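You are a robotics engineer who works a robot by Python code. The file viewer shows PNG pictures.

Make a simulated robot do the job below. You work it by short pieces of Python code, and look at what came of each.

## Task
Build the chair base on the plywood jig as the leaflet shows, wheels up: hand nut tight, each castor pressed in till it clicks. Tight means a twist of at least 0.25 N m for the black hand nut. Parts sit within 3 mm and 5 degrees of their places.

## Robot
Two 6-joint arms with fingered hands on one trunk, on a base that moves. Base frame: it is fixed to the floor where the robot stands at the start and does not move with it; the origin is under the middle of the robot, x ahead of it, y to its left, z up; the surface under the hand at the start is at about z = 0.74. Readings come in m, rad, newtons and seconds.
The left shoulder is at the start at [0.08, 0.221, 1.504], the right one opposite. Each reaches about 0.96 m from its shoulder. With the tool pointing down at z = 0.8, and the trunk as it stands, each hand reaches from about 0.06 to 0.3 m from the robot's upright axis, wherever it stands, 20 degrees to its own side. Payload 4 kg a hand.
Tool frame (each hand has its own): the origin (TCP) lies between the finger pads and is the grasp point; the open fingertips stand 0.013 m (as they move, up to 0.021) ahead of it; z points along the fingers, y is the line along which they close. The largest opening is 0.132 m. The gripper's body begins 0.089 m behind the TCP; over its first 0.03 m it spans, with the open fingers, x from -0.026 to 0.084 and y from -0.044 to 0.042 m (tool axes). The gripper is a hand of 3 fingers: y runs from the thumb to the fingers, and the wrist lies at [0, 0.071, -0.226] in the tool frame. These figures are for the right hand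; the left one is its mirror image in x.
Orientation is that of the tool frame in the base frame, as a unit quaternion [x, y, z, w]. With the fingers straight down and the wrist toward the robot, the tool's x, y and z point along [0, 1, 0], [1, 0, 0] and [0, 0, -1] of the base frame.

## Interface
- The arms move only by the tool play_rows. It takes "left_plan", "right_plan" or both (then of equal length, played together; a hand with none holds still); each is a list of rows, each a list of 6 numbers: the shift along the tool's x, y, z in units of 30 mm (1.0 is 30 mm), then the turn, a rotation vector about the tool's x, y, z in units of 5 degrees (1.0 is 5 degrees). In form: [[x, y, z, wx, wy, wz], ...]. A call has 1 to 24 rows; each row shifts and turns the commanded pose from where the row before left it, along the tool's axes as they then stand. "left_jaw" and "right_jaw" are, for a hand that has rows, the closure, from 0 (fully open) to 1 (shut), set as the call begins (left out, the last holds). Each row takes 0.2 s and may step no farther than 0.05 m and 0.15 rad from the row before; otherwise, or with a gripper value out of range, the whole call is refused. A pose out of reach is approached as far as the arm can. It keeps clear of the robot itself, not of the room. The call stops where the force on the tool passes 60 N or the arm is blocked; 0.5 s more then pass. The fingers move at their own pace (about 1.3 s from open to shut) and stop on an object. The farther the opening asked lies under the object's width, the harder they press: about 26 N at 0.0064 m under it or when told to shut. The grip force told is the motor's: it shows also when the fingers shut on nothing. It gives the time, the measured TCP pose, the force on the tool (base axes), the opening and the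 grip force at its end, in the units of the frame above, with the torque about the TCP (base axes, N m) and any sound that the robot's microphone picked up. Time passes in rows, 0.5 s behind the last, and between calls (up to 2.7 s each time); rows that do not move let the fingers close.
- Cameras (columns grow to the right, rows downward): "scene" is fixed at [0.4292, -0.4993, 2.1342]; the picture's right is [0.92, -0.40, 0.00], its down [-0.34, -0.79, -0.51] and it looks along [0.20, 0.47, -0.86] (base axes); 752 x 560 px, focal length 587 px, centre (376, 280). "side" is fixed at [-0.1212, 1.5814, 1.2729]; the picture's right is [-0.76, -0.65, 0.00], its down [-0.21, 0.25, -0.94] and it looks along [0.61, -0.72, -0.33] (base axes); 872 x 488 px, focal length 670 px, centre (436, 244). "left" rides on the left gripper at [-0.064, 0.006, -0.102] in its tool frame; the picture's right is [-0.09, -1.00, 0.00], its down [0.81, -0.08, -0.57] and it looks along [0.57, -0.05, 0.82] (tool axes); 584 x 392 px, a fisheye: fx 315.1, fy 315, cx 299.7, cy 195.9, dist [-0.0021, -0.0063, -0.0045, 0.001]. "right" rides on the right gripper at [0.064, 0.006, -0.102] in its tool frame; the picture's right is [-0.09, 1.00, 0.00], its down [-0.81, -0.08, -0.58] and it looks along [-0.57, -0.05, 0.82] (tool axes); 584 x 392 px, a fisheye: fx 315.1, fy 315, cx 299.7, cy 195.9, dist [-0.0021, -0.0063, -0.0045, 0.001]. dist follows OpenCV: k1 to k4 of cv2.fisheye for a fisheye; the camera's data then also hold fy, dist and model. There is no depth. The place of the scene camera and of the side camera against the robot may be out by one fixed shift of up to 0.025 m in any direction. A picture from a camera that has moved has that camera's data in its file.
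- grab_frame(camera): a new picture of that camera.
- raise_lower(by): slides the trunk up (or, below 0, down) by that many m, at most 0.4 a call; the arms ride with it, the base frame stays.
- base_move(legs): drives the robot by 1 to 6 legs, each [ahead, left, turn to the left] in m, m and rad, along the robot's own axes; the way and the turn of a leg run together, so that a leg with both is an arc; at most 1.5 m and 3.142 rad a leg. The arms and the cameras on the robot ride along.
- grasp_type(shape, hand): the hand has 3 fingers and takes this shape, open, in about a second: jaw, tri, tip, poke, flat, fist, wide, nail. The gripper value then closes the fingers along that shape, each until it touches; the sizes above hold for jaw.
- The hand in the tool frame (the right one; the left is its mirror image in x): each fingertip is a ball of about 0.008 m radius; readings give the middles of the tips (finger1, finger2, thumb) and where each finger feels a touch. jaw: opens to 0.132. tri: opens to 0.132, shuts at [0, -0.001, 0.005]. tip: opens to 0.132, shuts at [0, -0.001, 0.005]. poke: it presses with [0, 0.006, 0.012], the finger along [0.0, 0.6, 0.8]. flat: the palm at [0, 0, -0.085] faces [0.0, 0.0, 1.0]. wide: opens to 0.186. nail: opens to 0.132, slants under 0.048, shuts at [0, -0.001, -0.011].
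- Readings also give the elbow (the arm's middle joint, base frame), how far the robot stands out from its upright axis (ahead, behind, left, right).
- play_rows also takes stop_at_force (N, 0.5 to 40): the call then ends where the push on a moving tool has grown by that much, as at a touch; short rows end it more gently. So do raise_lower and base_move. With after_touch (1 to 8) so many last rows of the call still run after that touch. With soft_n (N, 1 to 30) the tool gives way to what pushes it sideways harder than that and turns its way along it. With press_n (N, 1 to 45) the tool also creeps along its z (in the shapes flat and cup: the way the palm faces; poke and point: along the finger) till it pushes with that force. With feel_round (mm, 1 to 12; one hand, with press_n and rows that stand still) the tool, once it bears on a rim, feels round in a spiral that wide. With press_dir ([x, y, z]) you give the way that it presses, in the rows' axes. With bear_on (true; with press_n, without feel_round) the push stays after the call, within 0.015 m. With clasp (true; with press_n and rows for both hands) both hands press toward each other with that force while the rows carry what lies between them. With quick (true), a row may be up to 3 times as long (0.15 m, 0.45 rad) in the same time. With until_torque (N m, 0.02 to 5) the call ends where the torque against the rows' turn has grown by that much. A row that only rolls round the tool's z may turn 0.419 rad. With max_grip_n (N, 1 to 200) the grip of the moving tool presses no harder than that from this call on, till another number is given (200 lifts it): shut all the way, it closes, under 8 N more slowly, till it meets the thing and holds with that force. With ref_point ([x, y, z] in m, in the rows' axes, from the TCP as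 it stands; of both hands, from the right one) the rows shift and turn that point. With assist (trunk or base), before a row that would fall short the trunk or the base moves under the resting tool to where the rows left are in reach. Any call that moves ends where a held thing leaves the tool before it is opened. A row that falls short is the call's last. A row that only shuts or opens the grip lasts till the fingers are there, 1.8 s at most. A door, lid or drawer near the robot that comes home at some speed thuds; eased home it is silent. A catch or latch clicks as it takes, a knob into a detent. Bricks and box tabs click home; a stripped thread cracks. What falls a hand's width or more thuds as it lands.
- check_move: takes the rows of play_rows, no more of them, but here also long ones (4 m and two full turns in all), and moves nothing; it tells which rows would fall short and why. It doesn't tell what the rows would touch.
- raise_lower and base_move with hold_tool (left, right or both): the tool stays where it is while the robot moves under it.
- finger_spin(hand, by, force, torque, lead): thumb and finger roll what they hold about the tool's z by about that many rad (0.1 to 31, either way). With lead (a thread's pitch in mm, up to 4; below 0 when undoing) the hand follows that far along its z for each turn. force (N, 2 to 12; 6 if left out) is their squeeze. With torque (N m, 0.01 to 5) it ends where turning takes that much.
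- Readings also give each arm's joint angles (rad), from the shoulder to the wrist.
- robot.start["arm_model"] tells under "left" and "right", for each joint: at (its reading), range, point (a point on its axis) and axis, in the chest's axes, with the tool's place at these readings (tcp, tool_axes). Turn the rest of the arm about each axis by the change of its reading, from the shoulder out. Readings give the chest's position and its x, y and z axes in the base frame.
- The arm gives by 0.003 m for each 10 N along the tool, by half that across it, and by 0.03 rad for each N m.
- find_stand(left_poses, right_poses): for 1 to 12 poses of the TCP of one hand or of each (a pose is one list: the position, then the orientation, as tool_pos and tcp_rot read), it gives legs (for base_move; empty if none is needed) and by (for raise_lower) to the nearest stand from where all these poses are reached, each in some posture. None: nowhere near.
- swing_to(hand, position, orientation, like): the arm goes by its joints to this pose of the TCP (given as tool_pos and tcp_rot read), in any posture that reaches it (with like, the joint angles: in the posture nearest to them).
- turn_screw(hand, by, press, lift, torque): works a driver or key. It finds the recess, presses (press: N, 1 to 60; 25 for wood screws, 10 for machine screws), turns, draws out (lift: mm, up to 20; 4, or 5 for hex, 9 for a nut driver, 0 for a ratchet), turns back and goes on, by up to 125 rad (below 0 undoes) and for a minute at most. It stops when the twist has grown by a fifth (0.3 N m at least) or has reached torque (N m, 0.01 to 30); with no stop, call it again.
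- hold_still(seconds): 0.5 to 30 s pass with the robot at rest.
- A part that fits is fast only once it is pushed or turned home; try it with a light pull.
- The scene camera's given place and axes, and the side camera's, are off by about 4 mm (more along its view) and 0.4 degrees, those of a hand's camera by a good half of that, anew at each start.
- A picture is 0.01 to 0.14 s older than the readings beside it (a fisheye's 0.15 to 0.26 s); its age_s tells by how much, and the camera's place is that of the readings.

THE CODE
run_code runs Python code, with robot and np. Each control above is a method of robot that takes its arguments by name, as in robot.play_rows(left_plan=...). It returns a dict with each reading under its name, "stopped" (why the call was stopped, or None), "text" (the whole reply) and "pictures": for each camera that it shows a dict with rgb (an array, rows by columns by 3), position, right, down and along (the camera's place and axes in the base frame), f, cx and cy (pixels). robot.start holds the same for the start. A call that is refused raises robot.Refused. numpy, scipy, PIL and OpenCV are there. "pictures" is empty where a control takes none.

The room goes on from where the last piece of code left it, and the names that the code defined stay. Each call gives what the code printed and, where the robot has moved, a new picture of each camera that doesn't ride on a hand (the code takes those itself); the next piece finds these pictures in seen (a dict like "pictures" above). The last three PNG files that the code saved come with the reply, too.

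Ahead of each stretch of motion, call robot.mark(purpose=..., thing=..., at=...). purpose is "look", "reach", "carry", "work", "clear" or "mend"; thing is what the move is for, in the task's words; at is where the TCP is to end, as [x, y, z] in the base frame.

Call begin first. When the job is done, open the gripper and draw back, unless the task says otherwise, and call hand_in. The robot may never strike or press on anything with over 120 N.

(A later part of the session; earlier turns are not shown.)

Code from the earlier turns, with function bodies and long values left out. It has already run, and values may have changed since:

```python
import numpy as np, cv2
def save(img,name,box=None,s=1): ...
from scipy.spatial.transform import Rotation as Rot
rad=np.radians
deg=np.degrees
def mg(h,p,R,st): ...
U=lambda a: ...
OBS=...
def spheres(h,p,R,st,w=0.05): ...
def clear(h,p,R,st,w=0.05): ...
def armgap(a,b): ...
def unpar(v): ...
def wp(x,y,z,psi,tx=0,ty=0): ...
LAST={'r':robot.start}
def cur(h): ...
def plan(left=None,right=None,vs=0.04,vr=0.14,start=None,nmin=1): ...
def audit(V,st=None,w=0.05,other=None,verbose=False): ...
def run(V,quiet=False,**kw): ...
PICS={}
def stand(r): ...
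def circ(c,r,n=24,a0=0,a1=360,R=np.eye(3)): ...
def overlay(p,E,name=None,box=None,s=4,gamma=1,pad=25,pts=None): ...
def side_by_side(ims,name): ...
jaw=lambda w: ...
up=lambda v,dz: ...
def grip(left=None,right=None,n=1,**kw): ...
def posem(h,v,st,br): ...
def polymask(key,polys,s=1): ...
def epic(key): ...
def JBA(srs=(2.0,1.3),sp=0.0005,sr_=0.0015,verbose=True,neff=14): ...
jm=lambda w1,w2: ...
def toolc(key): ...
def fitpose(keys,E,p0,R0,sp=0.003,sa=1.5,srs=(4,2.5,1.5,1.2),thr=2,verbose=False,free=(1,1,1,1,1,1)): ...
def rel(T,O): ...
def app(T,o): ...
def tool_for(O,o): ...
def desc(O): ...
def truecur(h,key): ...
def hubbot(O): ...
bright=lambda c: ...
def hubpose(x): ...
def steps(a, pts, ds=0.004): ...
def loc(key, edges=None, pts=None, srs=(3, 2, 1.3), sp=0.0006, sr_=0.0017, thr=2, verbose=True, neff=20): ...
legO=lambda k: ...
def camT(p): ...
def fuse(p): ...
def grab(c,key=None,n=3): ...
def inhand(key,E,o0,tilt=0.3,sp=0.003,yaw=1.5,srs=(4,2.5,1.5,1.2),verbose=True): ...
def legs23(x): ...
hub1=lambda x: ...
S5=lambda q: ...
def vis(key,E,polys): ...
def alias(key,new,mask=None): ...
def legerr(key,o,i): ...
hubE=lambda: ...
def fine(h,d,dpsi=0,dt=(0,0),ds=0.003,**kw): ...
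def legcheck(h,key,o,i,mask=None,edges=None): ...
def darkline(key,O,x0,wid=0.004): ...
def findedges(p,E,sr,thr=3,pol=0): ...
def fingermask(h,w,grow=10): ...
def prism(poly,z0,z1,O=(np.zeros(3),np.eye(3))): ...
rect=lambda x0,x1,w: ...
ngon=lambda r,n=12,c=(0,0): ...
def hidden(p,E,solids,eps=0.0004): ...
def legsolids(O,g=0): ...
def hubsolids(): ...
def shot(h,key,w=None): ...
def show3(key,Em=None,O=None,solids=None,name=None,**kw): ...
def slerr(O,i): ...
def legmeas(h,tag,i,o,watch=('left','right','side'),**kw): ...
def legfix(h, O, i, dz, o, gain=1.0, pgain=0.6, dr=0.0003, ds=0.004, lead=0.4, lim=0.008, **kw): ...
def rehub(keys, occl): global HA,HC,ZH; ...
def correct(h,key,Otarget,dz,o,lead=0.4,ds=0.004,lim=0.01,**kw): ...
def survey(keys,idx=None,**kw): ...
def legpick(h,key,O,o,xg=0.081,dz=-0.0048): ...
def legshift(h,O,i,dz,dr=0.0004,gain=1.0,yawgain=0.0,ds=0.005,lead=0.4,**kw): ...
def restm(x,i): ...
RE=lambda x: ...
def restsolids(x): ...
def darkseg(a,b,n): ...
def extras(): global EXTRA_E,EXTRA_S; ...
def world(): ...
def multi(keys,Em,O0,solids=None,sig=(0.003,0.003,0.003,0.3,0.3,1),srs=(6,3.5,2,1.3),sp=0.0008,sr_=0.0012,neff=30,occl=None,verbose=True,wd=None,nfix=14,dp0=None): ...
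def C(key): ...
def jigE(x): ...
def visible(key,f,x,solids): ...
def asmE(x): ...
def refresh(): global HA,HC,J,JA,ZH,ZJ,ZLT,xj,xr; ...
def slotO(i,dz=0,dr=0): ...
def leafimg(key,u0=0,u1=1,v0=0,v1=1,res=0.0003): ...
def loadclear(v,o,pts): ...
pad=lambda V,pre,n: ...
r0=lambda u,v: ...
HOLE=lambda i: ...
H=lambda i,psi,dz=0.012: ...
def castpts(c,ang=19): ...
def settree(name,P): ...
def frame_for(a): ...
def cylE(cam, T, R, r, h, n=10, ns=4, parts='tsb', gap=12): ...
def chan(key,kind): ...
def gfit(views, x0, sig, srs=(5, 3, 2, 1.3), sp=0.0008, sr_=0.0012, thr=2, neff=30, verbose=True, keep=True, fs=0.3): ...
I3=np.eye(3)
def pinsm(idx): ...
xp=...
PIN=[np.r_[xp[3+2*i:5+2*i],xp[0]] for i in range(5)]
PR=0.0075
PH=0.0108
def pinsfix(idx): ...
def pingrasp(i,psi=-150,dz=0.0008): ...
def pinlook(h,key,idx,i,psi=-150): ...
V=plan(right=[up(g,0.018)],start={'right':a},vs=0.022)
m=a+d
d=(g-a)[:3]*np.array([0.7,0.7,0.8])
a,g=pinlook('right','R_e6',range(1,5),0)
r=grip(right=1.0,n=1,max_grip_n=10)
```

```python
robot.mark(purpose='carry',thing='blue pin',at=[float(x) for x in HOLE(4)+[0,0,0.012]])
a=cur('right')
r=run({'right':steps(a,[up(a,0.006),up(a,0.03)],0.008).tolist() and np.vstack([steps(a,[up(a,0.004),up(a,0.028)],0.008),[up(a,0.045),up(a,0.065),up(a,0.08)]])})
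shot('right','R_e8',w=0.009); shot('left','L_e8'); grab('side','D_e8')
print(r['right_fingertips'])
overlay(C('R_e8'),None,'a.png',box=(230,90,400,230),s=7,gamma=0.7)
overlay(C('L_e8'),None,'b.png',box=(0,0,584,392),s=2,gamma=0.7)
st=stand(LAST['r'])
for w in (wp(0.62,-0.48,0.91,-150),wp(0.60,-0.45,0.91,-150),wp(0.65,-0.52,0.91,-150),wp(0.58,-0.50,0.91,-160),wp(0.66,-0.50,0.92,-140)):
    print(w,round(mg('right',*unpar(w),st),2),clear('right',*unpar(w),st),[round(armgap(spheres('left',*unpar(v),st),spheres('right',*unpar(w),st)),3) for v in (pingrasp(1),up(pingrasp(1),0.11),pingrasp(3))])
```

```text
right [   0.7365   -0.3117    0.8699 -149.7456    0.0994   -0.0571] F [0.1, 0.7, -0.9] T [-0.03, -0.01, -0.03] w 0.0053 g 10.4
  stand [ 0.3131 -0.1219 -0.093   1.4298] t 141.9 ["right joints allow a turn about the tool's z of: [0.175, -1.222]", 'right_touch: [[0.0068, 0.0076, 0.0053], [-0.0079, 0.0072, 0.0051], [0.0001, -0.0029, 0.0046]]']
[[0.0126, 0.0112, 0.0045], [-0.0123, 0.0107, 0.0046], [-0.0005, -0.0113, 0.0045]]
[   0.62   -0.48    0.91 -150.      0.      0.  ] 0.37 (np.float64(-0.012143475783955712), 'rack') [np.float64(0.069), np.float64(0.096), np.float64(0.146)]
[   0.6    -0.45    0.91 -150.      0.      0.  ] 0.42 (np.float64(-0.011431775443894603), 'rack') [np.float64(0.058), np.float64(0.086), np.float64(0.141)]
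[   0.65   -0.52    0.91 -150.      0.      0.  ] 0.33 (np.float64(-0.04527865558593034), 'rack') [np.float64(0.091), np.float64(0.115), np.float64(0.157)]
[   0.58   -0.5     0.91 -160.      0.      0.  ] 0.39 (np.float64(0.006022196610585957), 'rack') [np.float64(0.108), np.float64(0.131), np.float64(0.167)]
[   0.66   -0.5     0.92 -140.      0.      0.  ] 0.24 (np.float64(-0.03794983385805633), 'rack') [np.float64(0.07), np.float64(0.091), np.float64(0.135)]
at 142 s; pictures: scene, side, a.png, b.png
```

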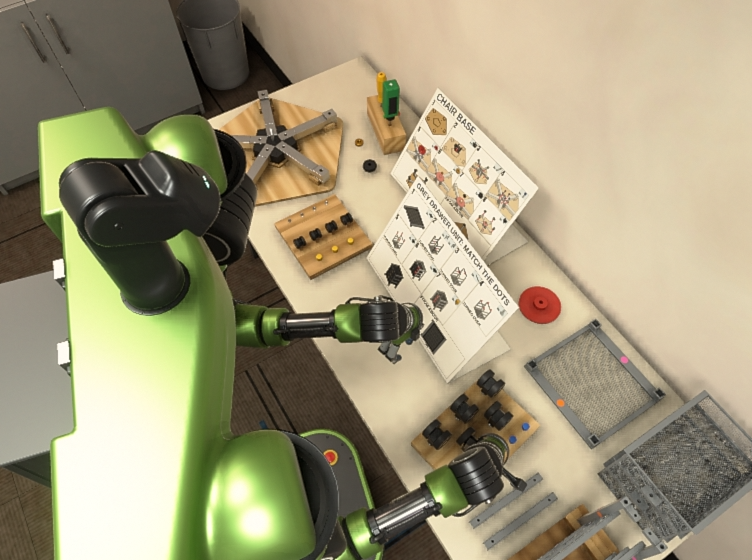

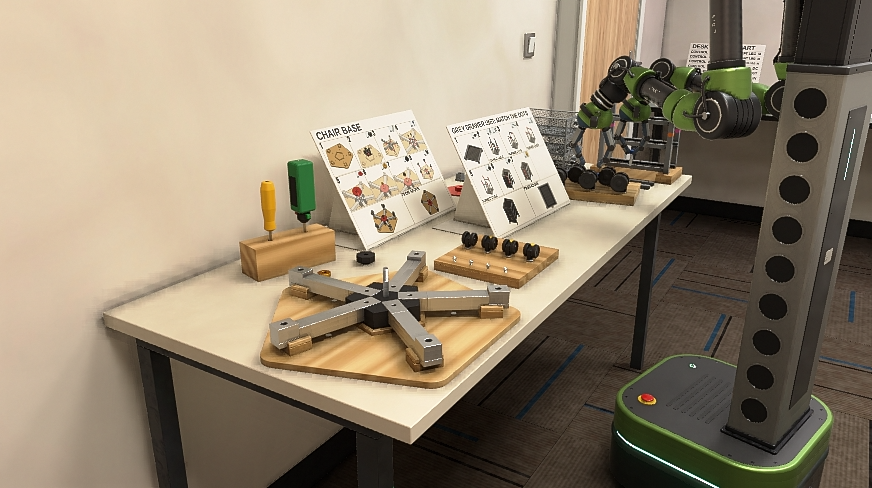

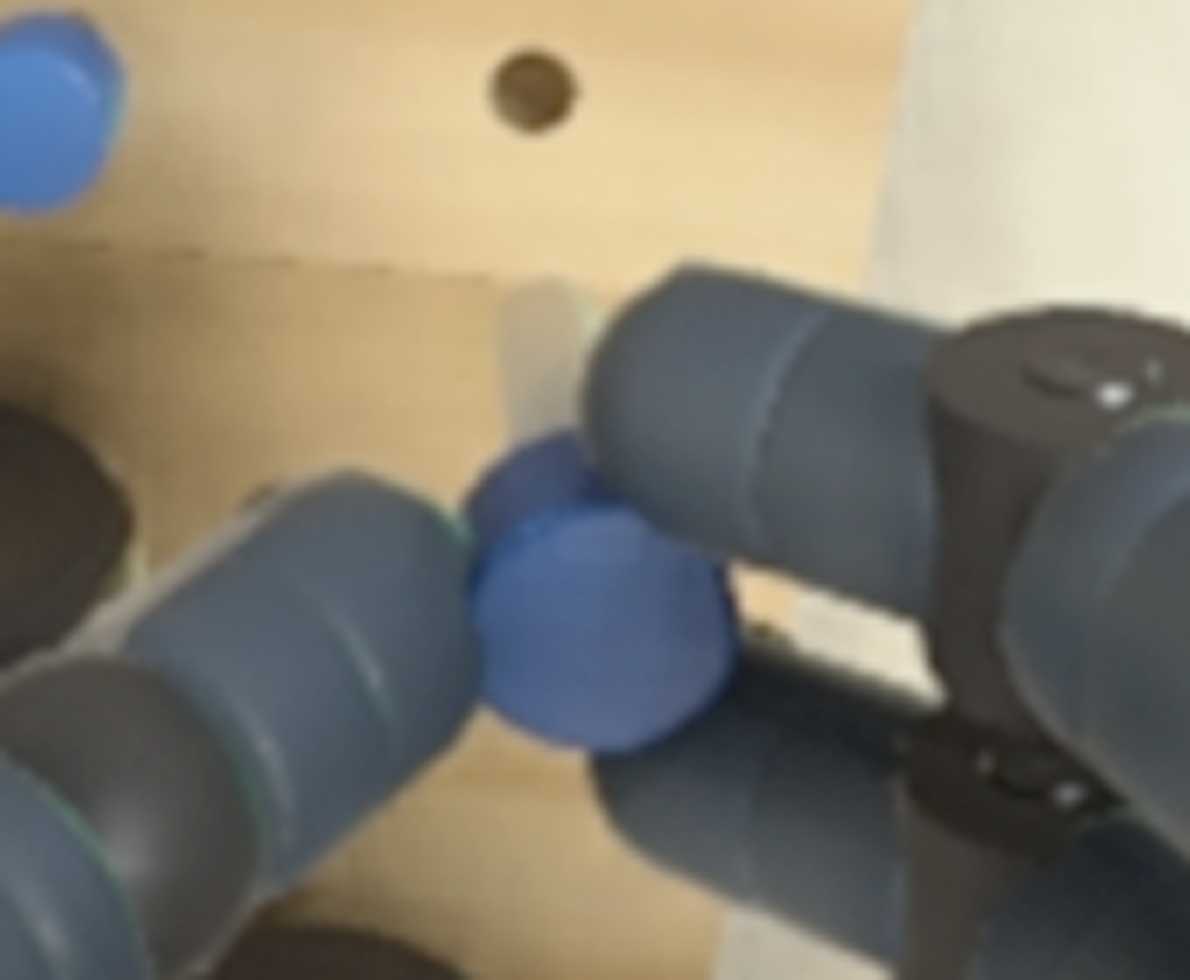

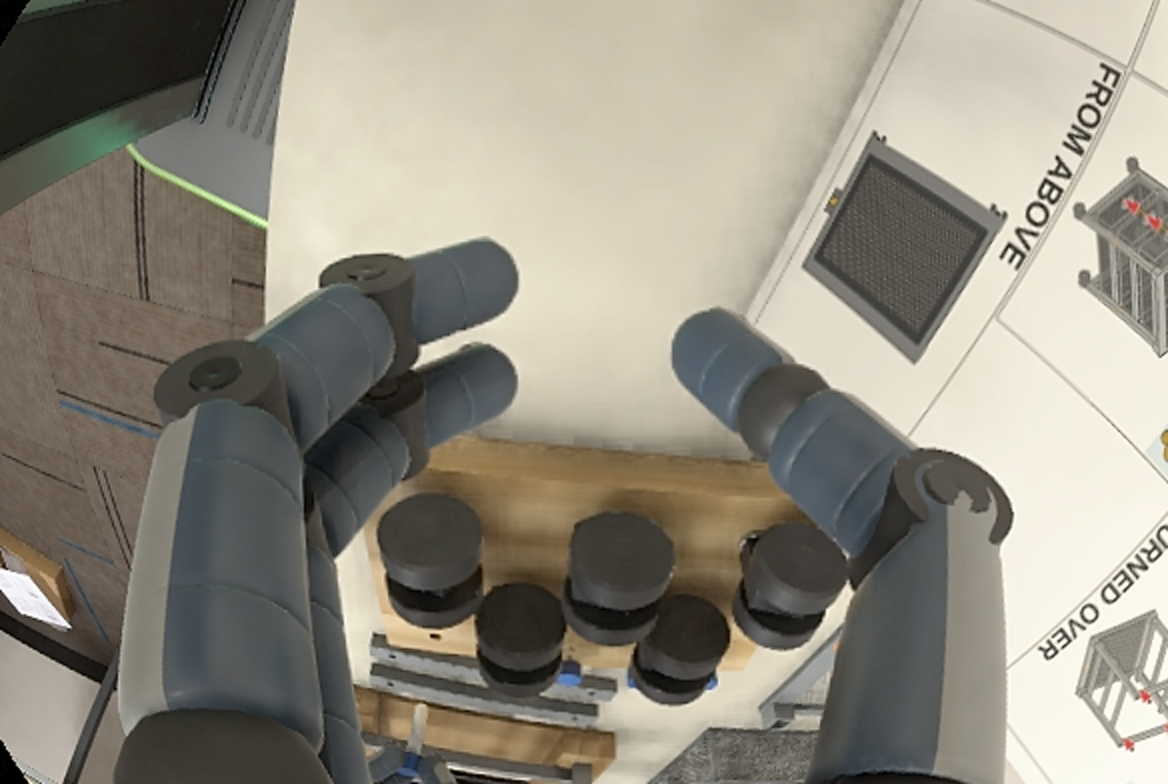

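```python
def pinR(tx,ty): return Rot.from_rotvec(rad(np.array([-ty,tx,0.]))).as_matrix()   # top leans toward +x by tx, +y by ty
def pinhead(x,c,parts='tsb'): return cylE(c,x[:3],pinR(*x[3:5]),PR,x[5],parts=parts,n=12)
def pinshaft(x,c,h0=0.0,tip=True,ns=10):
    R=pinR(*x[3:5]); T=x[:3]-R[:,2]*(x[5]+h0); E=[cylE(c,T,R,x[6],x[7]-x[5]-h0-0.002,parts='s',ns=ns)]
    if tip: E.append(cylE(c,x[:3],R,x[6]-0.001,x[7],parts='b',n=5,gap=70))
    return np.vstack(E)
T=toolc('R_e8'); p0=T[0]+T[1]@[0,0.0045,-0.001]
x0=np.r_[p0,-5,-3,0.0108,0.004,0.048]
print(PICS['L_e8']['mask'].shape)
ims=[overlay(C(k),np.vstack([pinhead(x0,C(k)['position']),pinshaft(x0,C(k)['position'])]),None,s=s,pad=12,gamma=0.8) for k,s in (('R_e8',9),('L_e8',14))]
side_by_side(ims,'a.png')
overlay(C('L_e8'),None,'b.png',box=(180,340,240,392),s=18,gamma=0.8)
```

```text
(392, 584)
at 142 s; pictures: a.png, b.png
```

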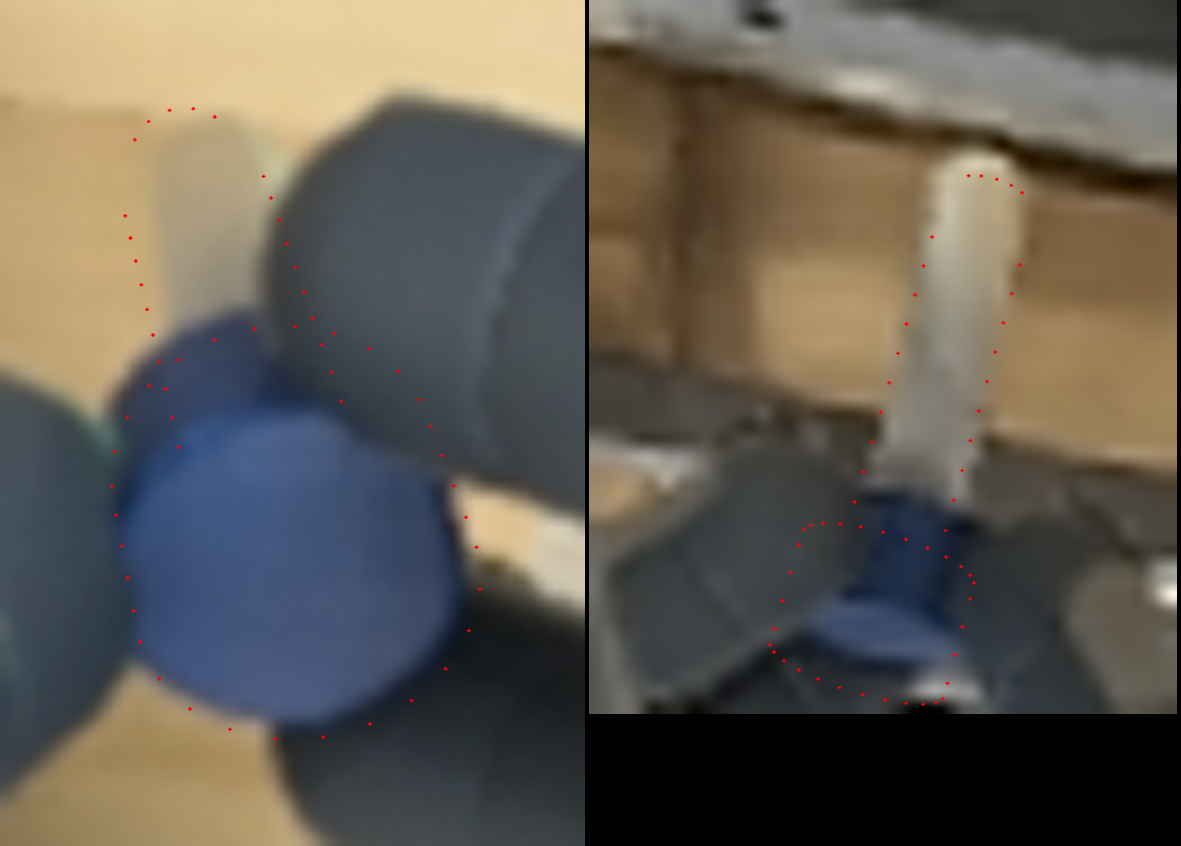

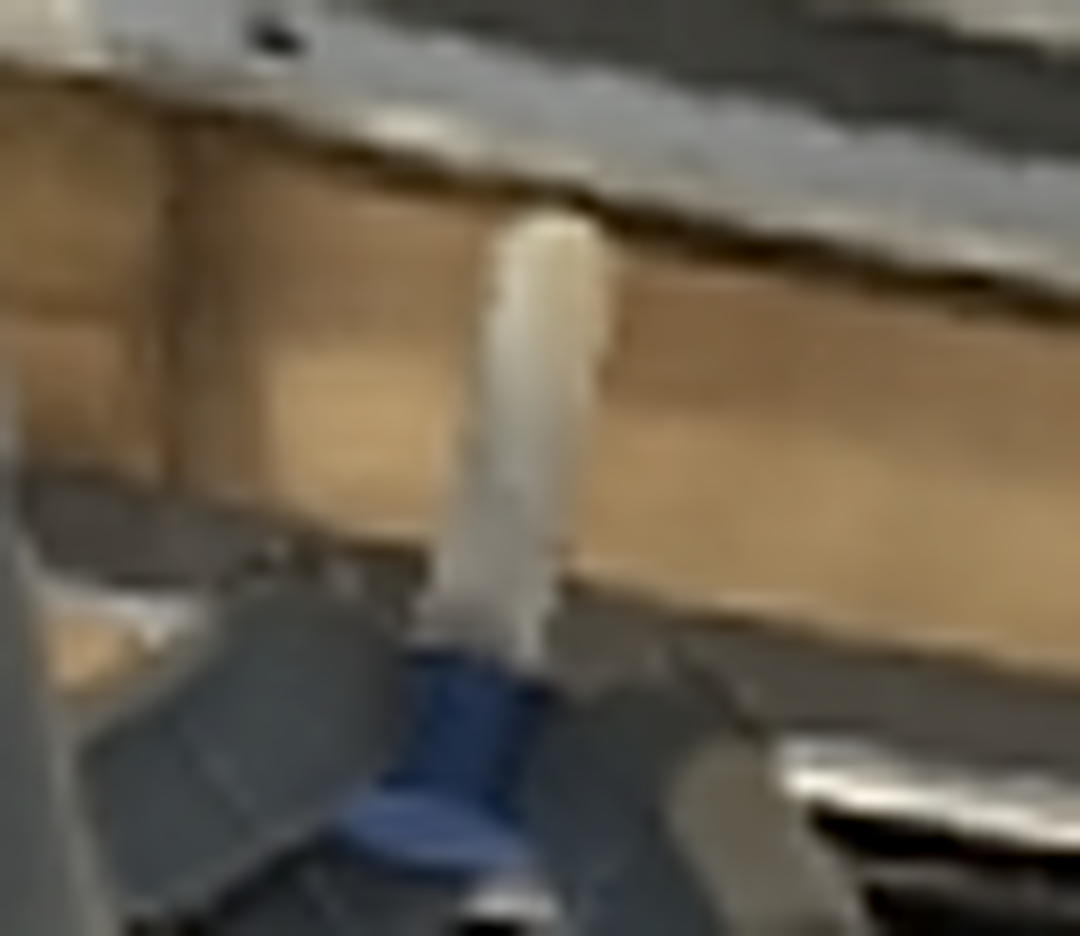

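```python
def ballE(cam,c,r,axis,n=7,half=70):
    v=np.array(cam)-c; v/=np.linalg.norm(v); x=axis-v*(axis@v); x/=np.linalg.norm(x)
    return circ(c,r,n,-half,half+1e-3,np.c_[x,np.cross(v,x),v])
def pinshaft(x,c,h0=0.0,tip=True,ns=10):
    R=pinR(*x[3:5]); T=x[:3]-R[:,2]*(x[5]+h0); E=[cylE(c,T,R,x[6],x[7]-x[5]-h0-x[6],parts='s',ns=ns)]
    if tip: E.append(ballE(c,x[:3]-R[:,2]*(x[7]-x[6]),x[6],-R[:,2]))
    return np.vstack(E)
def handmask(key,grow=-2):
    # finger tips as drawn capsules from the readings
    p=PICS[key]; h=p['cam']; p['mask']=fingermask(h,0.004,grow=grow)
handmask('R_e8')
x0=np.r_[T[0]+T[1]@[0,0.0042,0.0012],-3,-2,0.0108,0.004,0.048]
toph=lambda x,c:circ(x[:3],PR,20,R=pinR(*x[3:5]))
views=[('R_e8','blue',lambda x,c:pinshaft(x,c,0.012)),('R_e8','blue',lambda x,c:pinhead(x,c,'tb')),('L_e8','blue',lambda x,c:pinshaft(x,c,0.003)),('L_e8','rgb',lambda x,c:np.vstack([toph(x,c),pinhead(x,c,'b')[3:-3]]))]
xq=gfit(views,x0,[0.003,0.003,0.003,4,4,0.002,0.0005,0.004],srs=(3,2.5,2,1.3),sp=0.001,sr_=0.002)
T=toolc('R_e8'); print('in hand',(T[1].T@(xq[:3]-T[0])*1e3).round(1),deg(T[1].T@pinR(*xq[3:5])[:,2]).round(1))
ims=[overlay(C(k),np.vstack([pinhead(xq,C(k)['position'],'tsbn'),pinshaft(xq,C(k)['position'])]),None,s=s,pad=12,gamma=0.8) for k,s in (('R_e8',9),('L_e8',14))]
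side_by_side(ims,'a.png')
m=PICS['R_e8']['mask']; im=PICS['R_e8']['rgb'].copy(); im[m>0]=im[m>0]*0.6+np.array([80,0,0]); save(im,'b.png',box=(230,90,400,230),s=5)
```

```text
gfit [0.734, -0.3142, 0.87, -1.0616, -3.3093, 0.0123, 0.0041, 0.0486] 
  sd [0.0008, 0.0009, 0.0008, 0.2322, 0.2811, 0.0002, 0.0001, 0.0003] {'R_e8': [0.4, 0.3, -1.4], 'L_e8': [-0.5, -0.2, 1.2]} [('R_e8', 6, 0.1), ('R_e8', 6, 0.18), ('L_e8', 21, 0.14), ('L_e8', 23, 0.57)]
in hand [ 1.2  3.8 -1.3] [  2.4   2.6 -57.2]
at 142 s; pictures: a.png, b.png
```

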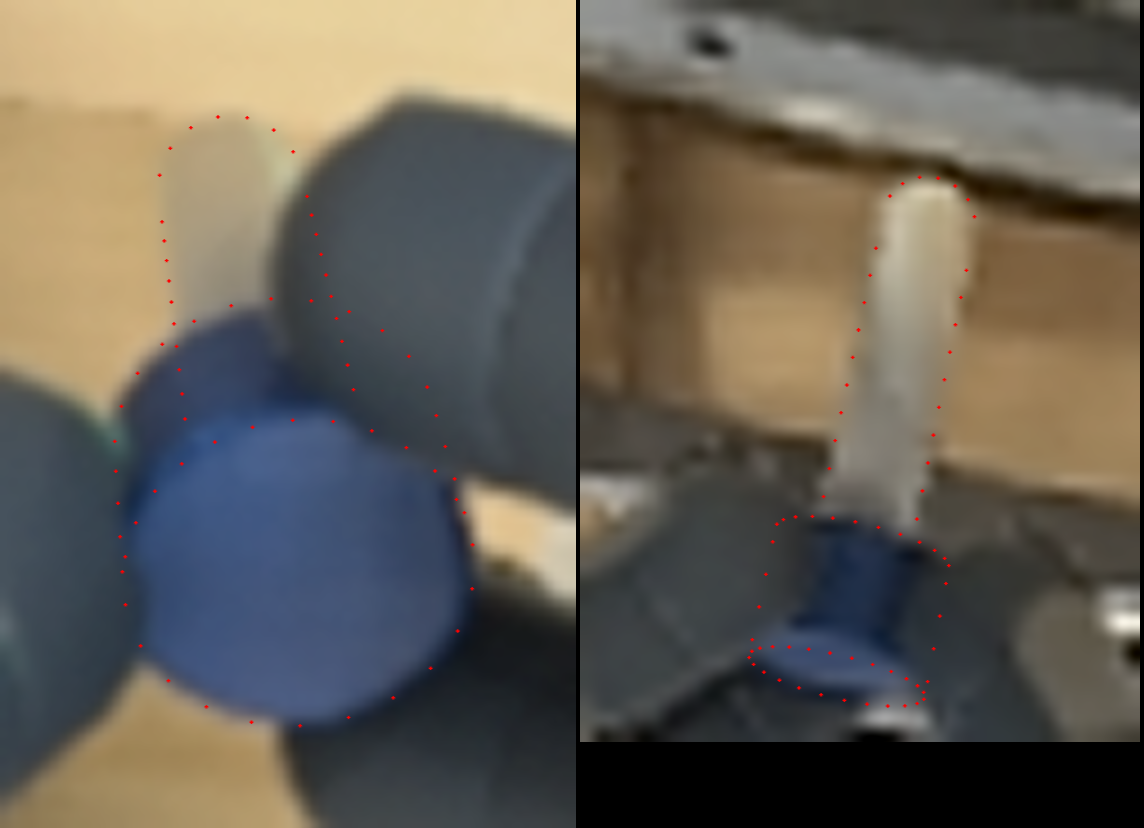

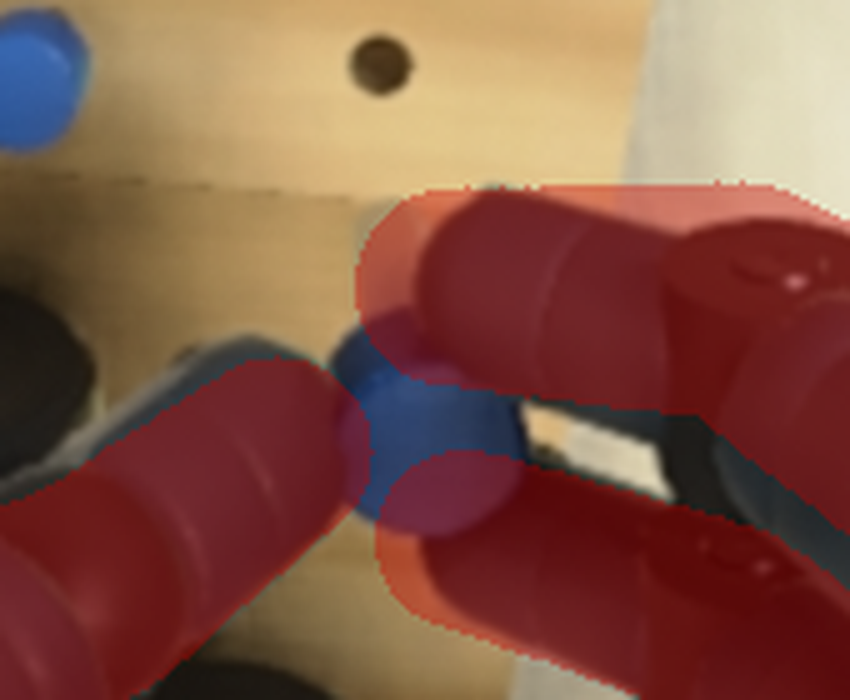

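```python
PH=0.012; PL=0.048; PS=0.004
st=stand(LAST['r']); res=[]
SL={k:[spheres('left',*unpar(v),st) for v in (pingrasp(k),up(pingrasp(k),0.11))] for k in (1,3,4)}
for x in np.arange(0.46,0.68,0.04):
  for y in np.arange(-0.52,-0.33,0.04):
    for psi in (-165,-150,-135,-120):
      for z in (0.905,):
        w=wp(x,y,z,psi); m=posem('right',w,st,-1)
        if m<0.2: continue
        c=clear('right',*unpar(w),st)[0]; s=spheres('right',*unpar(w),st)
        g=[min(armgap(a,s) for a in SL[k]) for k in (1,3,4)]
        res.append((min(c,g[0]),min(c,g[1]),w,m,c,g))
for key in (0,1):
    res.sort(key=lambda t:-t[key])
    for t in res[:6]: print(t[2][:4].round(2),round(t[3],2),round(t[4],3),np.round(t[5],3))
    print()
P=OBS['rack']; print(P.min(0),P.max(0))
```

```text
[   0.46   -0.36    0.9  -135.  ] 0.25 0.148 [0.125 0.166 0.179]
[   0.5   -0.4    0.9 -165. ] 0.31 0.113 [0.115 0.185 0.217]
[   0.5    -0.44    0.9  -165.  ] 0.43 0.103 [0.103 0.141 0.165]
[   0.5   -0.4    0.9 -150. ] 0.37 0.1 [0.115 0.18  0.204]
[   0.5    -0.36    0.9  -165.  ] 0.23 0.133 [0.093 0.159 0.189]
[   0.5    -0.36    0.9  -150.  ] 0.28 0.123 [0.093 0.159 0.189]

[   0.46   -0.36    0.9  -135.  ] 0.25 0.148 [0.125 0.166 0.179]
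[   0.5    -0.36    0.9  -165.  ] 0.23 0.133 [0.093 0.159 0.189]
[   0.5    -0.36    0.9  -150.  ] 0.28 0.123 [0.093 0.159 0.189]
[   0.5    -0.36    0.9  -120.  ] 0.24 0.122 [0.093 0.159 0.189]
[   0.5    -0.36    0.9  -135.  ] 0.34 0.12 [0.093 0.159 0.189]
[   0.5   -0.4    0.9 -165. ] 0.31 0.113 [0.115 0.185 0.217]

[ 0.6352 -0.7152  0.744 ] [ 0.9628 -0.4708  1.047 ]
at 142 s; pictures: none, as the robot has not moved
```

```python
for w in (wp(0.60,-0.36,0.905,-150),wp(0.58,-0.36,0.905,-150),wp(0.62,-0.34,0.905,-150),wp(0.56,-0.36,0.905,-150),wp(0.60,-0.38,0.905,-155)):
    s=spheres('right',*unpar(w),st); print(w[:4],round(mg('right',*unpar(w),st),2),clear('right',*unpar(w),st),[round(min(armgap(a,s) for a in SL[k]),3) for k in (1,3,4)])
WR2=wp(0.58,-0.36,0.905,-150)
g=pingrasp(4,-147)
VR=plan(right=[wp(0.67,-0.33,0.9,-150),WR2])['right']
VL=plan(left=[wp(0.735,-0.14,0.895,-155),wp(0.85,-0.24,0.885,-149),up(g,0.05),up(g,0.018)],vs=0.036)['left']
def combine(A,B,delay):
    (ha,va),(hb,vb)=A,B; n=max(len(va),len(vb)+delay); return {ha:pad(va,0,n),hb:pad(vb,delay,n)}
V=combine(('right',VR),('left',VL),1); audit(V,w=0.022)
print([ (round(clear('left',*unpar(v),st,0.022)[0],3),clear('left',*unpar(v),st,0.022)[1]) for v in V['left']])
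```

```text
[   0.6     -0.36     0.905 -150.   ] 0.59 (np.float64(0.07562898718358363), 'rack') [np.float64(0.011), np.float64(0.086), np.float64(0.12)]
[   0.58    -0.36     0.905 -150.   ] 0.52 (np.float64(0.07942188316831728), 'rack') [np.float64(0.028), np.float64(0.1), np.float64(0.135)]
[   0.62    -0.34     0.905 -150.   ] 0.53 (np.float64(0.09221925333736586), 'rack') [np.float64(-0.015), np.float64(0.059), np.float64(0.092)]
[   0.56    -0.36     0.905 -150.   ] 0.46 (np.float64(0.08654665622940355), 'rack') [np.float64(0.043), np.float64(0.114), np.float64(0.148)]
[   0.6     -0.38     0.905 -155.   ] 0.59 (np.float64(0.05455823862243021), 'rack') [np.float64(0.018), np.float64(0.099), np.float64(0.134)]
right: 15 rows, joint margin 0.16 (row 7, joint 2), max step 0.09, clear 0.049 castors (row 0), end q [ 0.21 -0.63  2.41  0.51 -1.3   2.3 ]
left: 15 rows, joint margin 0.37 (row 0, joint 2), max step 0.21, clear 0.013 castors (row 15), end q [-0.63  0.62  0.75 -0.71 -1.24 -1.65]
   arm gap 0.103 (row 8)
[(np.float64(0.122), 'leafD'), (np.float64(0.122), 'leafD'), (np.float64(0.124), 'leafD'), (np.float64(0.12), 'castors'), (np.float64(0.093), 'castors'), (np.float64(0.071), 'castors'), (np.float64(0.06), 'castors'), (np.float64(0.059), 'castors'), (np.float64(0.055), 'castors'), (np.float64(0.054), 'castors'), (np.float64(0.052), 'castors'), (np.float64(0.046), 'castors'), (np.float64(0.033), 'castors'), (np.float64(0.021), 'castors'), (np.float64(0.015), 'castors'), (np.float64(0.013), 'castors')]
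at 142 s; pictures: none, as the robot has not moved
```

```python
WR2=wp(0.61,-0.36,0.905,-150)
VR=plan(right=[wp(0.68,-0.333,0.9,-150),WR2])['right']
V=combine(('right',VR),('left',VL),0); audit(V,w=0.022)
robot.mark(purpose='reach',thing='blue pin',at=[float(x) for x in PIN[4]])
r=run(V,left_jaw=jaw(0.023))
a,g=pinlook('left','L_e9',range(1,5),4,-147)
overlay(C('L_e9'),pinsfix(range(1,5))(0,C('L_e9')['position']),'a.png',box=(0,0,584,392),s=2,gamma=0.7)
```

```text
right: 14 rows, joint margin 0.20 (row 6, joint 2), max step 0.09, clear 0.049 castors (row 0), end q [ 0.16 -0.54  2.36  0.48 -1.32  2.36]
left: 14 rows, joint margin 0.37 (row 0, joint 2), max step 0.21, clear 0.013 castors (row 14), end q [-0.63  0.62  0.75 -0.71 -1.24 -1.65]
   arm gap 0.085 (row 8)
right [   0.6086   -0.3601    0.9052 -150.4139    0.0163    0.2558] F [-0.1, 0.2, -0.4] T [0.03, -0.01, -0.01] w 0.0057 g 9.9
left [   0.9089   -0.2555    0.8116 -147.1294    0.1007   -0.0548] F [0.0, 0.0, -0.8] T [-0.01, 0.01, 0.04] w 0.0231 g 0.1
  stand [ 0.3139 -0.1229 -0.093   1.4285] t 145.8 ["left joints allow a turn about the tool's z of: [1.047, -0.349]", "right joints allow a turn about the tool's z of: [0.349, -1.047]", 'right_touch: [[0.0065, 0.0087, 0.005], [-0.0072, 0.0073, 0.005], [0.0002, -0.0041, 0.0042]]']
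gfit [0.0] 
  sd [0.0] {'L_e9': [-0.8, 1.1, -0.7]} [('L_e9', 103, 0.4)]
to go [ -1.5   2.8 -18.3] [ 0.14 -0.12  0.03]
at 146 s; pictures: scene, side, a.png
```

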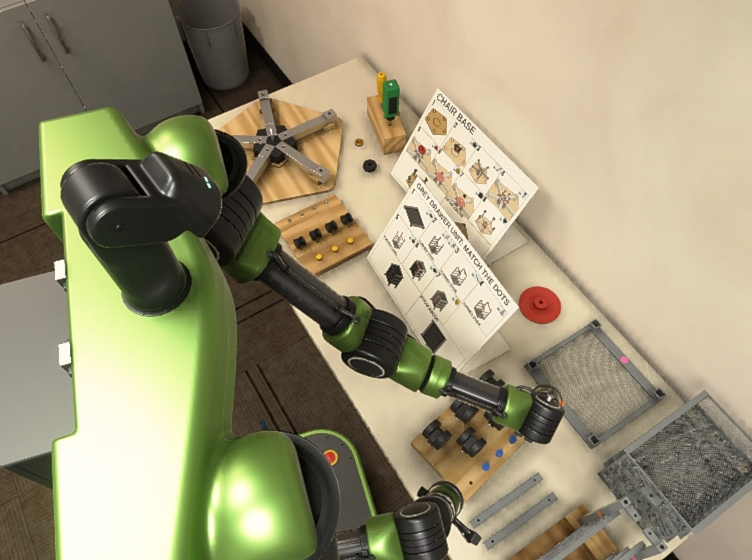

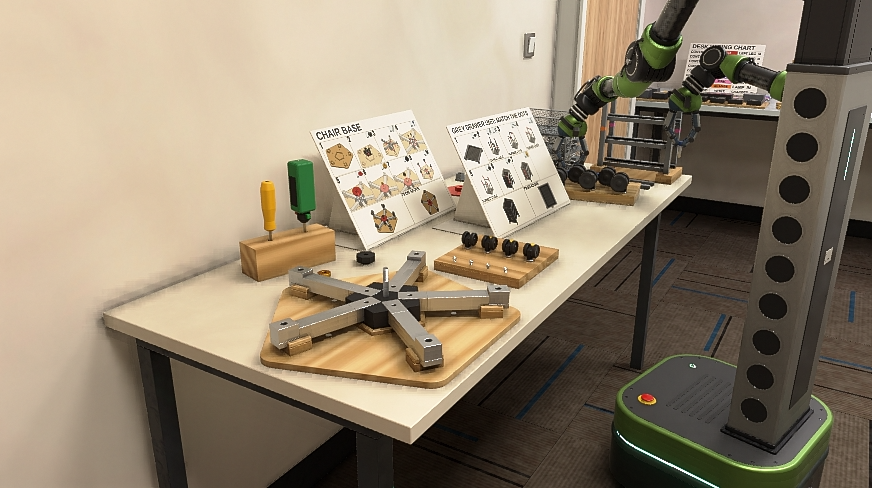

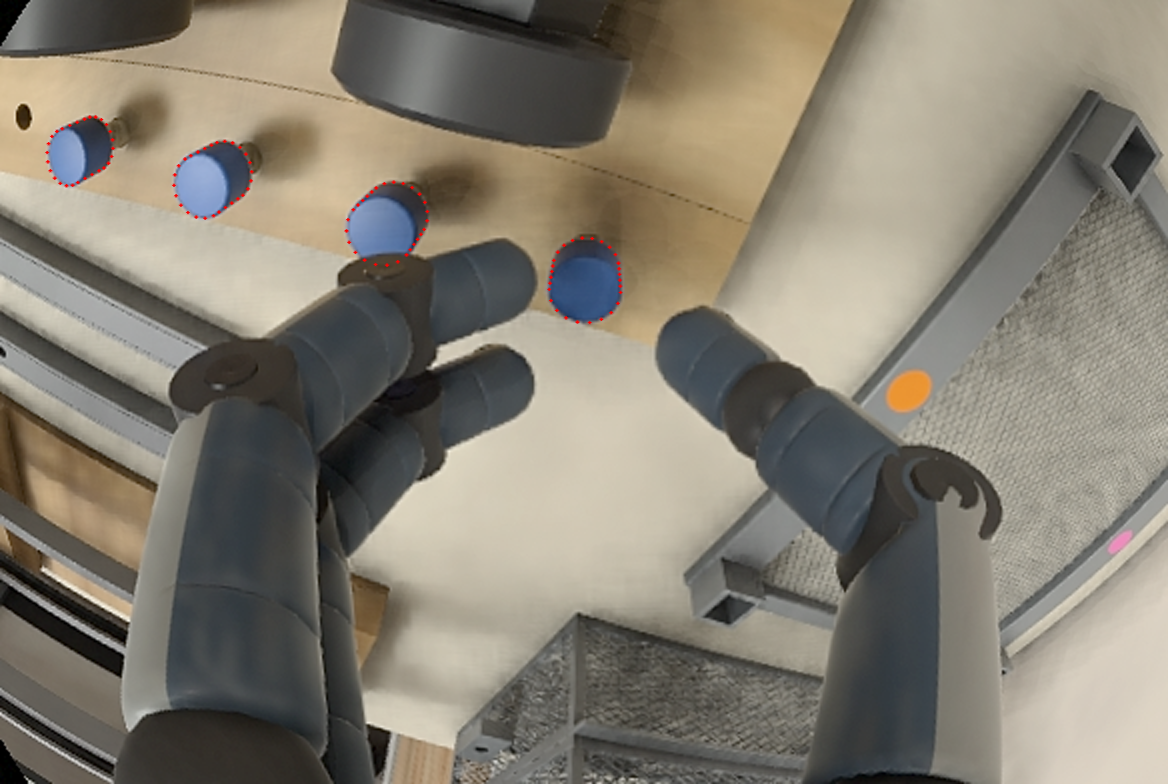

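```python
def pingrasp(i,psi=-150,dz=0.0006): return wp(*(PIN[i][:2]-0.003*U(psi)),PIN[i][2]+dz,psi)
def pindown(h,a,g,gain=0.7):
    d=g-a; d[3:]=0; d[:2]*=gain; d[2]+=0.0007; assert np.hypot(*d[:2])<0.007 and -0.03<d[2]<0
    a=cur(h); m=a+d; m[2]=a[2]+0.3*d[2]
    return run({h:steps(a,[m,a+d],0.005)},stop_at_force=3)
r=pindown('left',a,pingrasp(4,-147),0.65)
a,g=pinlook('left','L_f0',[1,2,4],4,-147)
print('in tool',(unpar(a)[1].T@(g-a)[:3]*1e3).round(1))
overlay(C('L_f0'),pinsfix(range(1,5))(0,C('L_f0')['position']),'a.png',box=(130,60,430,240),s=4,gamma=0.7)
```

```text
left [   0.9067   -0.2498    0.7923 -147.1294    0.1465   -0.2103] F [-0.6, -0.2, -1.3] T [0.02, -0.02, -0.02] w 0.0231 g 0.2
  stand [ 0.3139 -0.1229 -0.093   1.4285] t 147.3 ["left joints allow a turn about the tool's z of: [1.047, -0.175]"]
gfit [0.0] 
  sd [0.0] {'L_f0': [-0.2, 0.6, 3.1]} [('L_f0', 83, 0.47)]
to go [ 1.1 -1.9 -4. ] [ 0.09 -0.12  0.17]
in tool [2.2 0.1 4. ]
at 147 s; pictures: scene, side, a.png
```

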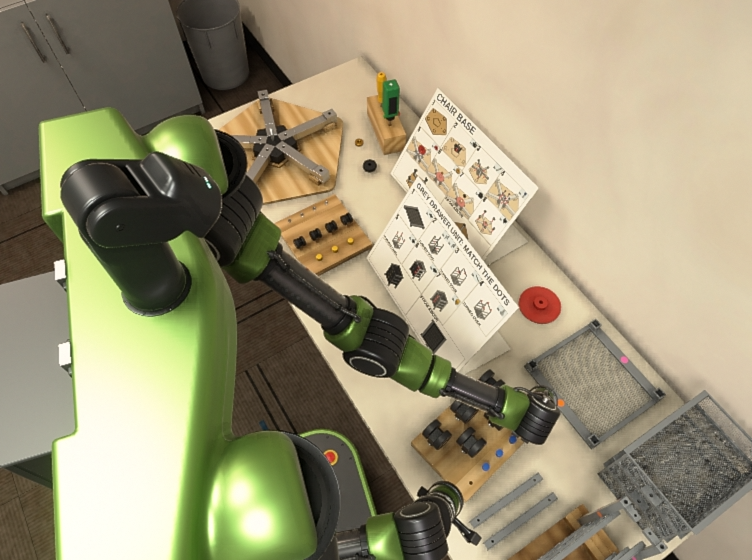

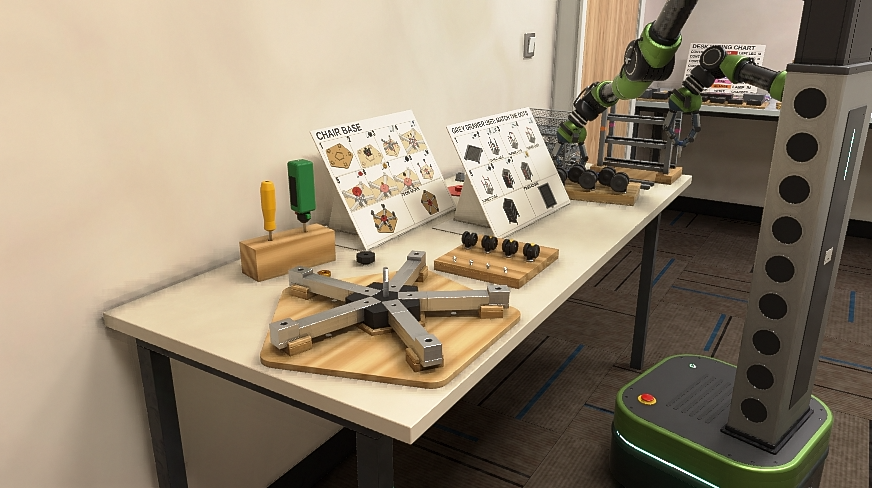

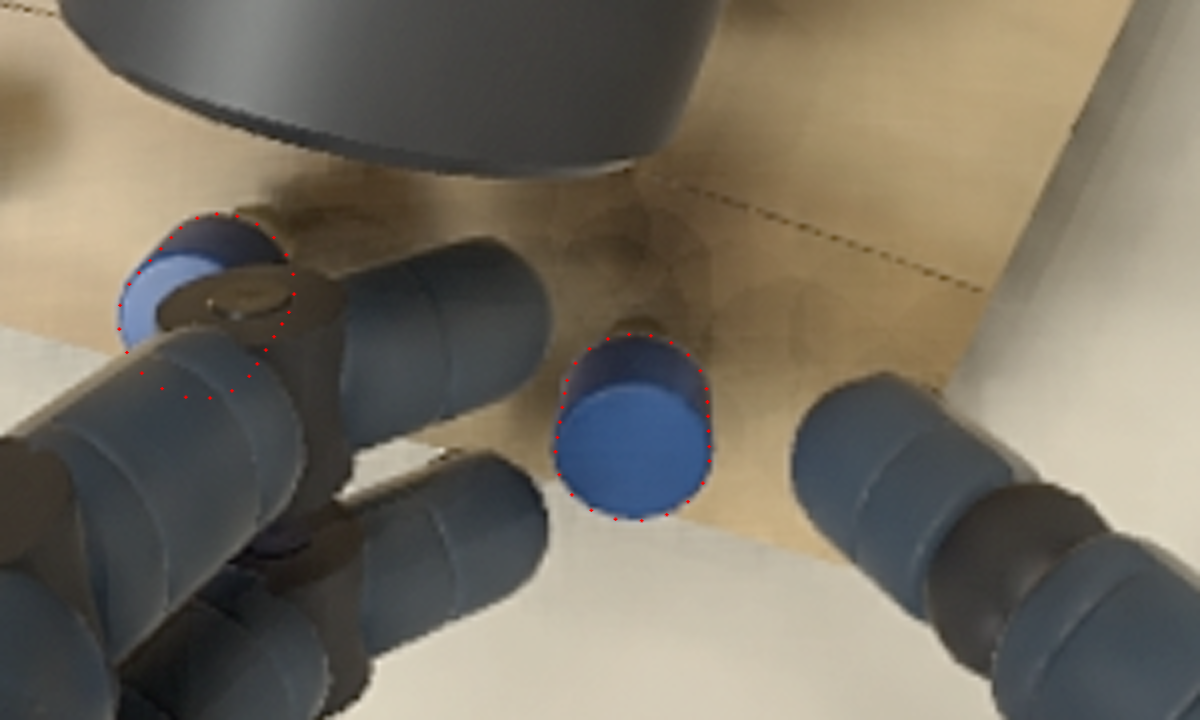

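```python
def pinsfree(idx): return lambda x,c:np.vstack([cylE(c,PIN[i]+[0,0,x[2]],I3,x[0],x[1]) for i in idx])
for key,idx in (('L_e9',range(1,5)),('L_f0',[1,2,4]),('R_e4',range(5)),('R_e5',range(5)),('R_e6',range(1,5))):
  for kind in ('blue','rgb'):
    gfit([(key,kind,pinsfree(idx))],[PR,0.0115,0],[0.001,0.001,1e-6],sp=0.0015,sr_=0.001,srs=(4,2.5,1.5),verbose=True)
    h=PICS[key]['cam']; a=truecur(h,key); g=pingrasp(4,-147) if h=='left' else pingrasp(0); print('     ',key,kind,'in tool',(unpar(a)[1].T@(g-a)[:3]*1e3).round(1),PICS[key]['tool'][0].round(4))
overlay(C('L_f0'),pinsfree(range(1,5))([0.0073,0.0115,0],C('L_f0')['position']),'a.png',box=(0,30,340,200),s=4,gamma=0.7)
```

```text
gfit [0.0077, 0.0103, -0.0] 
  sd [0.0, 0.0002, 0.0] {'L_e9': [-0.8, 1.2, 0.0]} [('L_e9', 102, 0.09)]
      L_e9 blue in tool [-3.2 -0.9 19.2] [ 0.9094 -0.2551  0.8104]
gfit [0.0078, 0.0102, -0.0] 
  sd [0.0, 0.0003, 0.0] {'L_e9': [-0.8, 1.2, 0.1]} [('L_e9', 102, 0.14)]
      L_e9 rgb in tool [-3.1 -0.9 19.3] [ 0.9094 -0.2551  0.8104]
gfit [0.0077, 0.0104, -0.0] 
  sd [0.0, 0.0002, 0.0] {'L_f0': [-0.2, 0.6, 3.6]} [('L_f0', 84, 0.11)]
      L_f0 blue in tool [2.2 0.1 4.5] [ 0.9068 -0.2496  0.7921]
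gfit [0.0078, 0.0103, -0.0] 
  sd [0.0, 0.0002, 0.0] {'L_f0': [-0.2, 0.6, 3.7]} [('L_f0', 84, 0.12)]
      L_f0 rgb in tool [2.2 0.1 4.6] [ 0.9068 -0.2496  0.7921]
gfit [0.0077, 0.0104, -0.0] 
  sd [0.0001, 0.0002, 0.0] {'R_e4': [-0.6, 0.7, 1.3]} [('R_e4', 133, 0.14)]
      R_e4 blue in tool [ 1.2 -1.1 21.6] [ 0.7363 -0.3097  0.8115]
gfit [0.0077, 0.0103, -0.0] 
  sd [0.0001, 0.0002, 0.0] {'R_e4': [-0.5, 0.7, 1.4]} [('R_e4', 133, 0.12)]
      R_e4 rgb in tool [ 1.2 -1.1 21.6] [ 0.7363 -0.3097  0.8115]
gfit [0.0077, 0.0105, 0.0] 
  sd [0.0, 0.0002, 0.0] {'R_e5': [-0.3, 0.2, -0.8]} [('R_e5', 111, 0.13)]
      R_e5 blue in tool [-1.   0.  -1.4] [ 0.7381 -0.3105  0.7906]
gfit [0.0078, 0.0102, 0.0] 
  sd [0.0, 0.0002, 0.0] {'R_e5': [-0.1, 0.3, -0.9]} [('R_e5', 112, 0.19)]
      R_e5 rgb in tool [-1.   0.2 -1.5] [ 0.7381 -0.3105  0.7906]
gfit [0.0077, 0.0104, 0.0] 
  sd [0.0, 0.0002, 0.0] {'R_e6': [-0.1, 0.5, -1.8]} [('R_e6', 91, 0.12)]
      R_e6 blue in tool [-0.6  0.2 -1.4] [ 0.7379 -0.3103  0.7916]
gfit [0.0077, 0.0103, 0.0] 
  sd [0.0001, 0.0002, 0.0] {'R_e6': [-0.0, 0.4, -1.8]} [('R_e6', 93, 0.16)]
      R_e6 rgb in tool [-0.7  0.2 -1.4] [ 0.7379 -0.3103  0.7916]
at 147 s; pictures: a.png
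```

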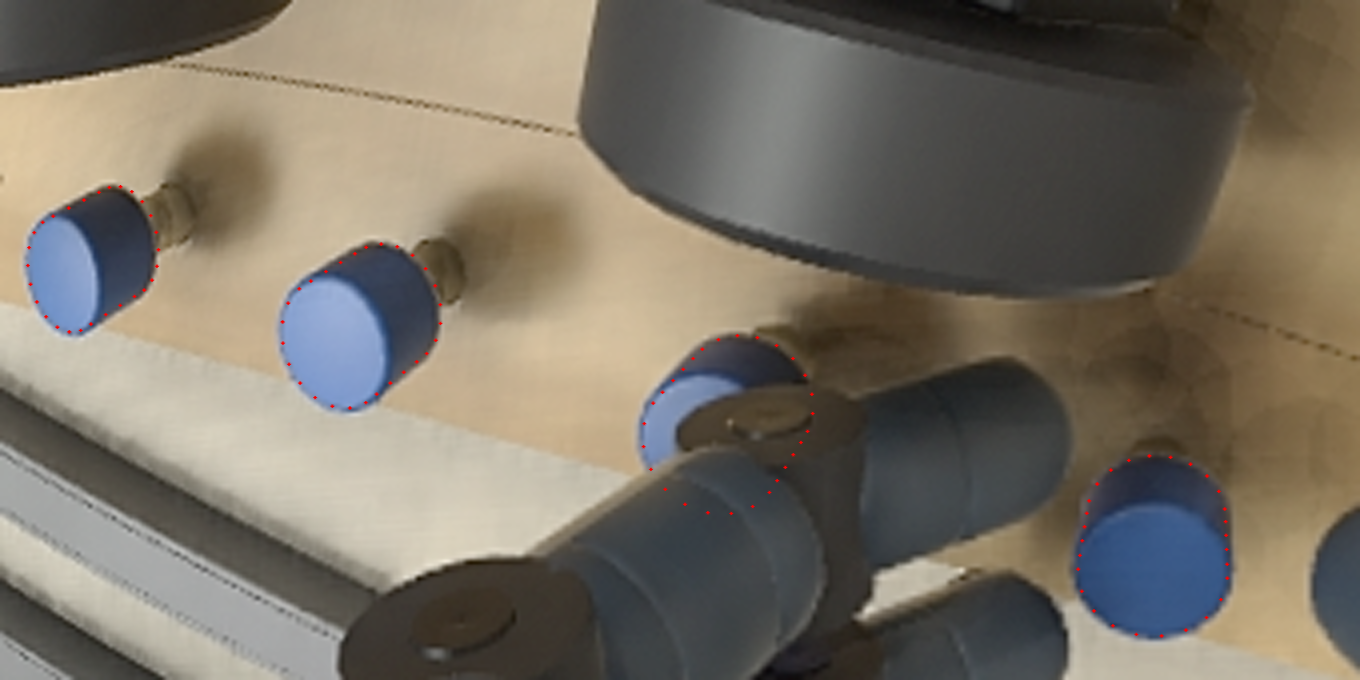

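```python
PRa=0.00775; PHa=0.0103
def pinsfix(idx): return lambda x,c:np.vstack([cylE(c,PIN[i],I3,PRa,PHa) for i in idx])
a,g=pinlook('left','L_f1',[1,2,4],4,-147)
print('in tool',(unpar(a)[1].T@(g-a)[:3]*1e3).round(1),PICS['L_f1']['tool'][0],PICS['L_f1']['position'],PICS['L_f0']['position'],PICS['L_e9']['position'])
print(np.abs(PICS['L_f1']['rgb'].astype(int)-PICS['L_f0']['rgb']).mean())
```

```text
gfit [0.0] 
  sd [0.0] {'L_f1': [-0.2, 0.6, 3.7]} [('L_f1', 84, 0.1)]
to go [ 1.1 -1.9 -4.6] [ 0.1  -0.13  0.17]
in tool [2.2 0.1 4.6] [ 0.9068 -0.2496  0.7921] [ 0.8667 -0.1987  0.8936] [ 0.8667 -0.1987  0.8936] [ 0.8694 -0.2044  0.9119]
0.48956586059081164
at 147 s; pictures: none, as the robot has not moved
```

```python
d=(g-a)[:3]*np.array([0.6,0.6,0.9])
r=fine('left',d,ds=0.005,stop_at_force=3)
a,g=pinlook('left','L_f2',[1,2,4],4,-147)
print('in tool',(unpar(a)[1].T@(g-a)[:3]*1e3).round(1))
overlay(C('L_f2'),pinsfix(range(1,5))(0,C('L_f2')['position']),'a.png',box=(130,60,430,240),s=4,gamma=0.7)
```

```text
left [   0.9074   -0.2499    0.7882 -147.1294    0.1007   -0.0548] F [-0.2, 0.0, 0.1] T [-0.02, 0.03, -0.02] w 0.0231 g 0.0
  stand [ 0.3139 -0.1229 -0.093   1.4285] t 148.1 ["left joints allow a turn about the tool's z of: [1.047, -0.175]", 'left_touch: [[-0.0103, 0.0401, -0.0022], -, -]']
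gfit [0.0] 
  sd [0.0] {'L_f2': [-0.6, 1.1, 1.3]} [('L_f2', 74, 0.1)]
to go [ 0.9 -1.7  2.9] [ 0.11 -0.14  0.03]
in tool [ 1.9  0.1 -2.9]
at 148 s; pictures: scene, side, a.png
```

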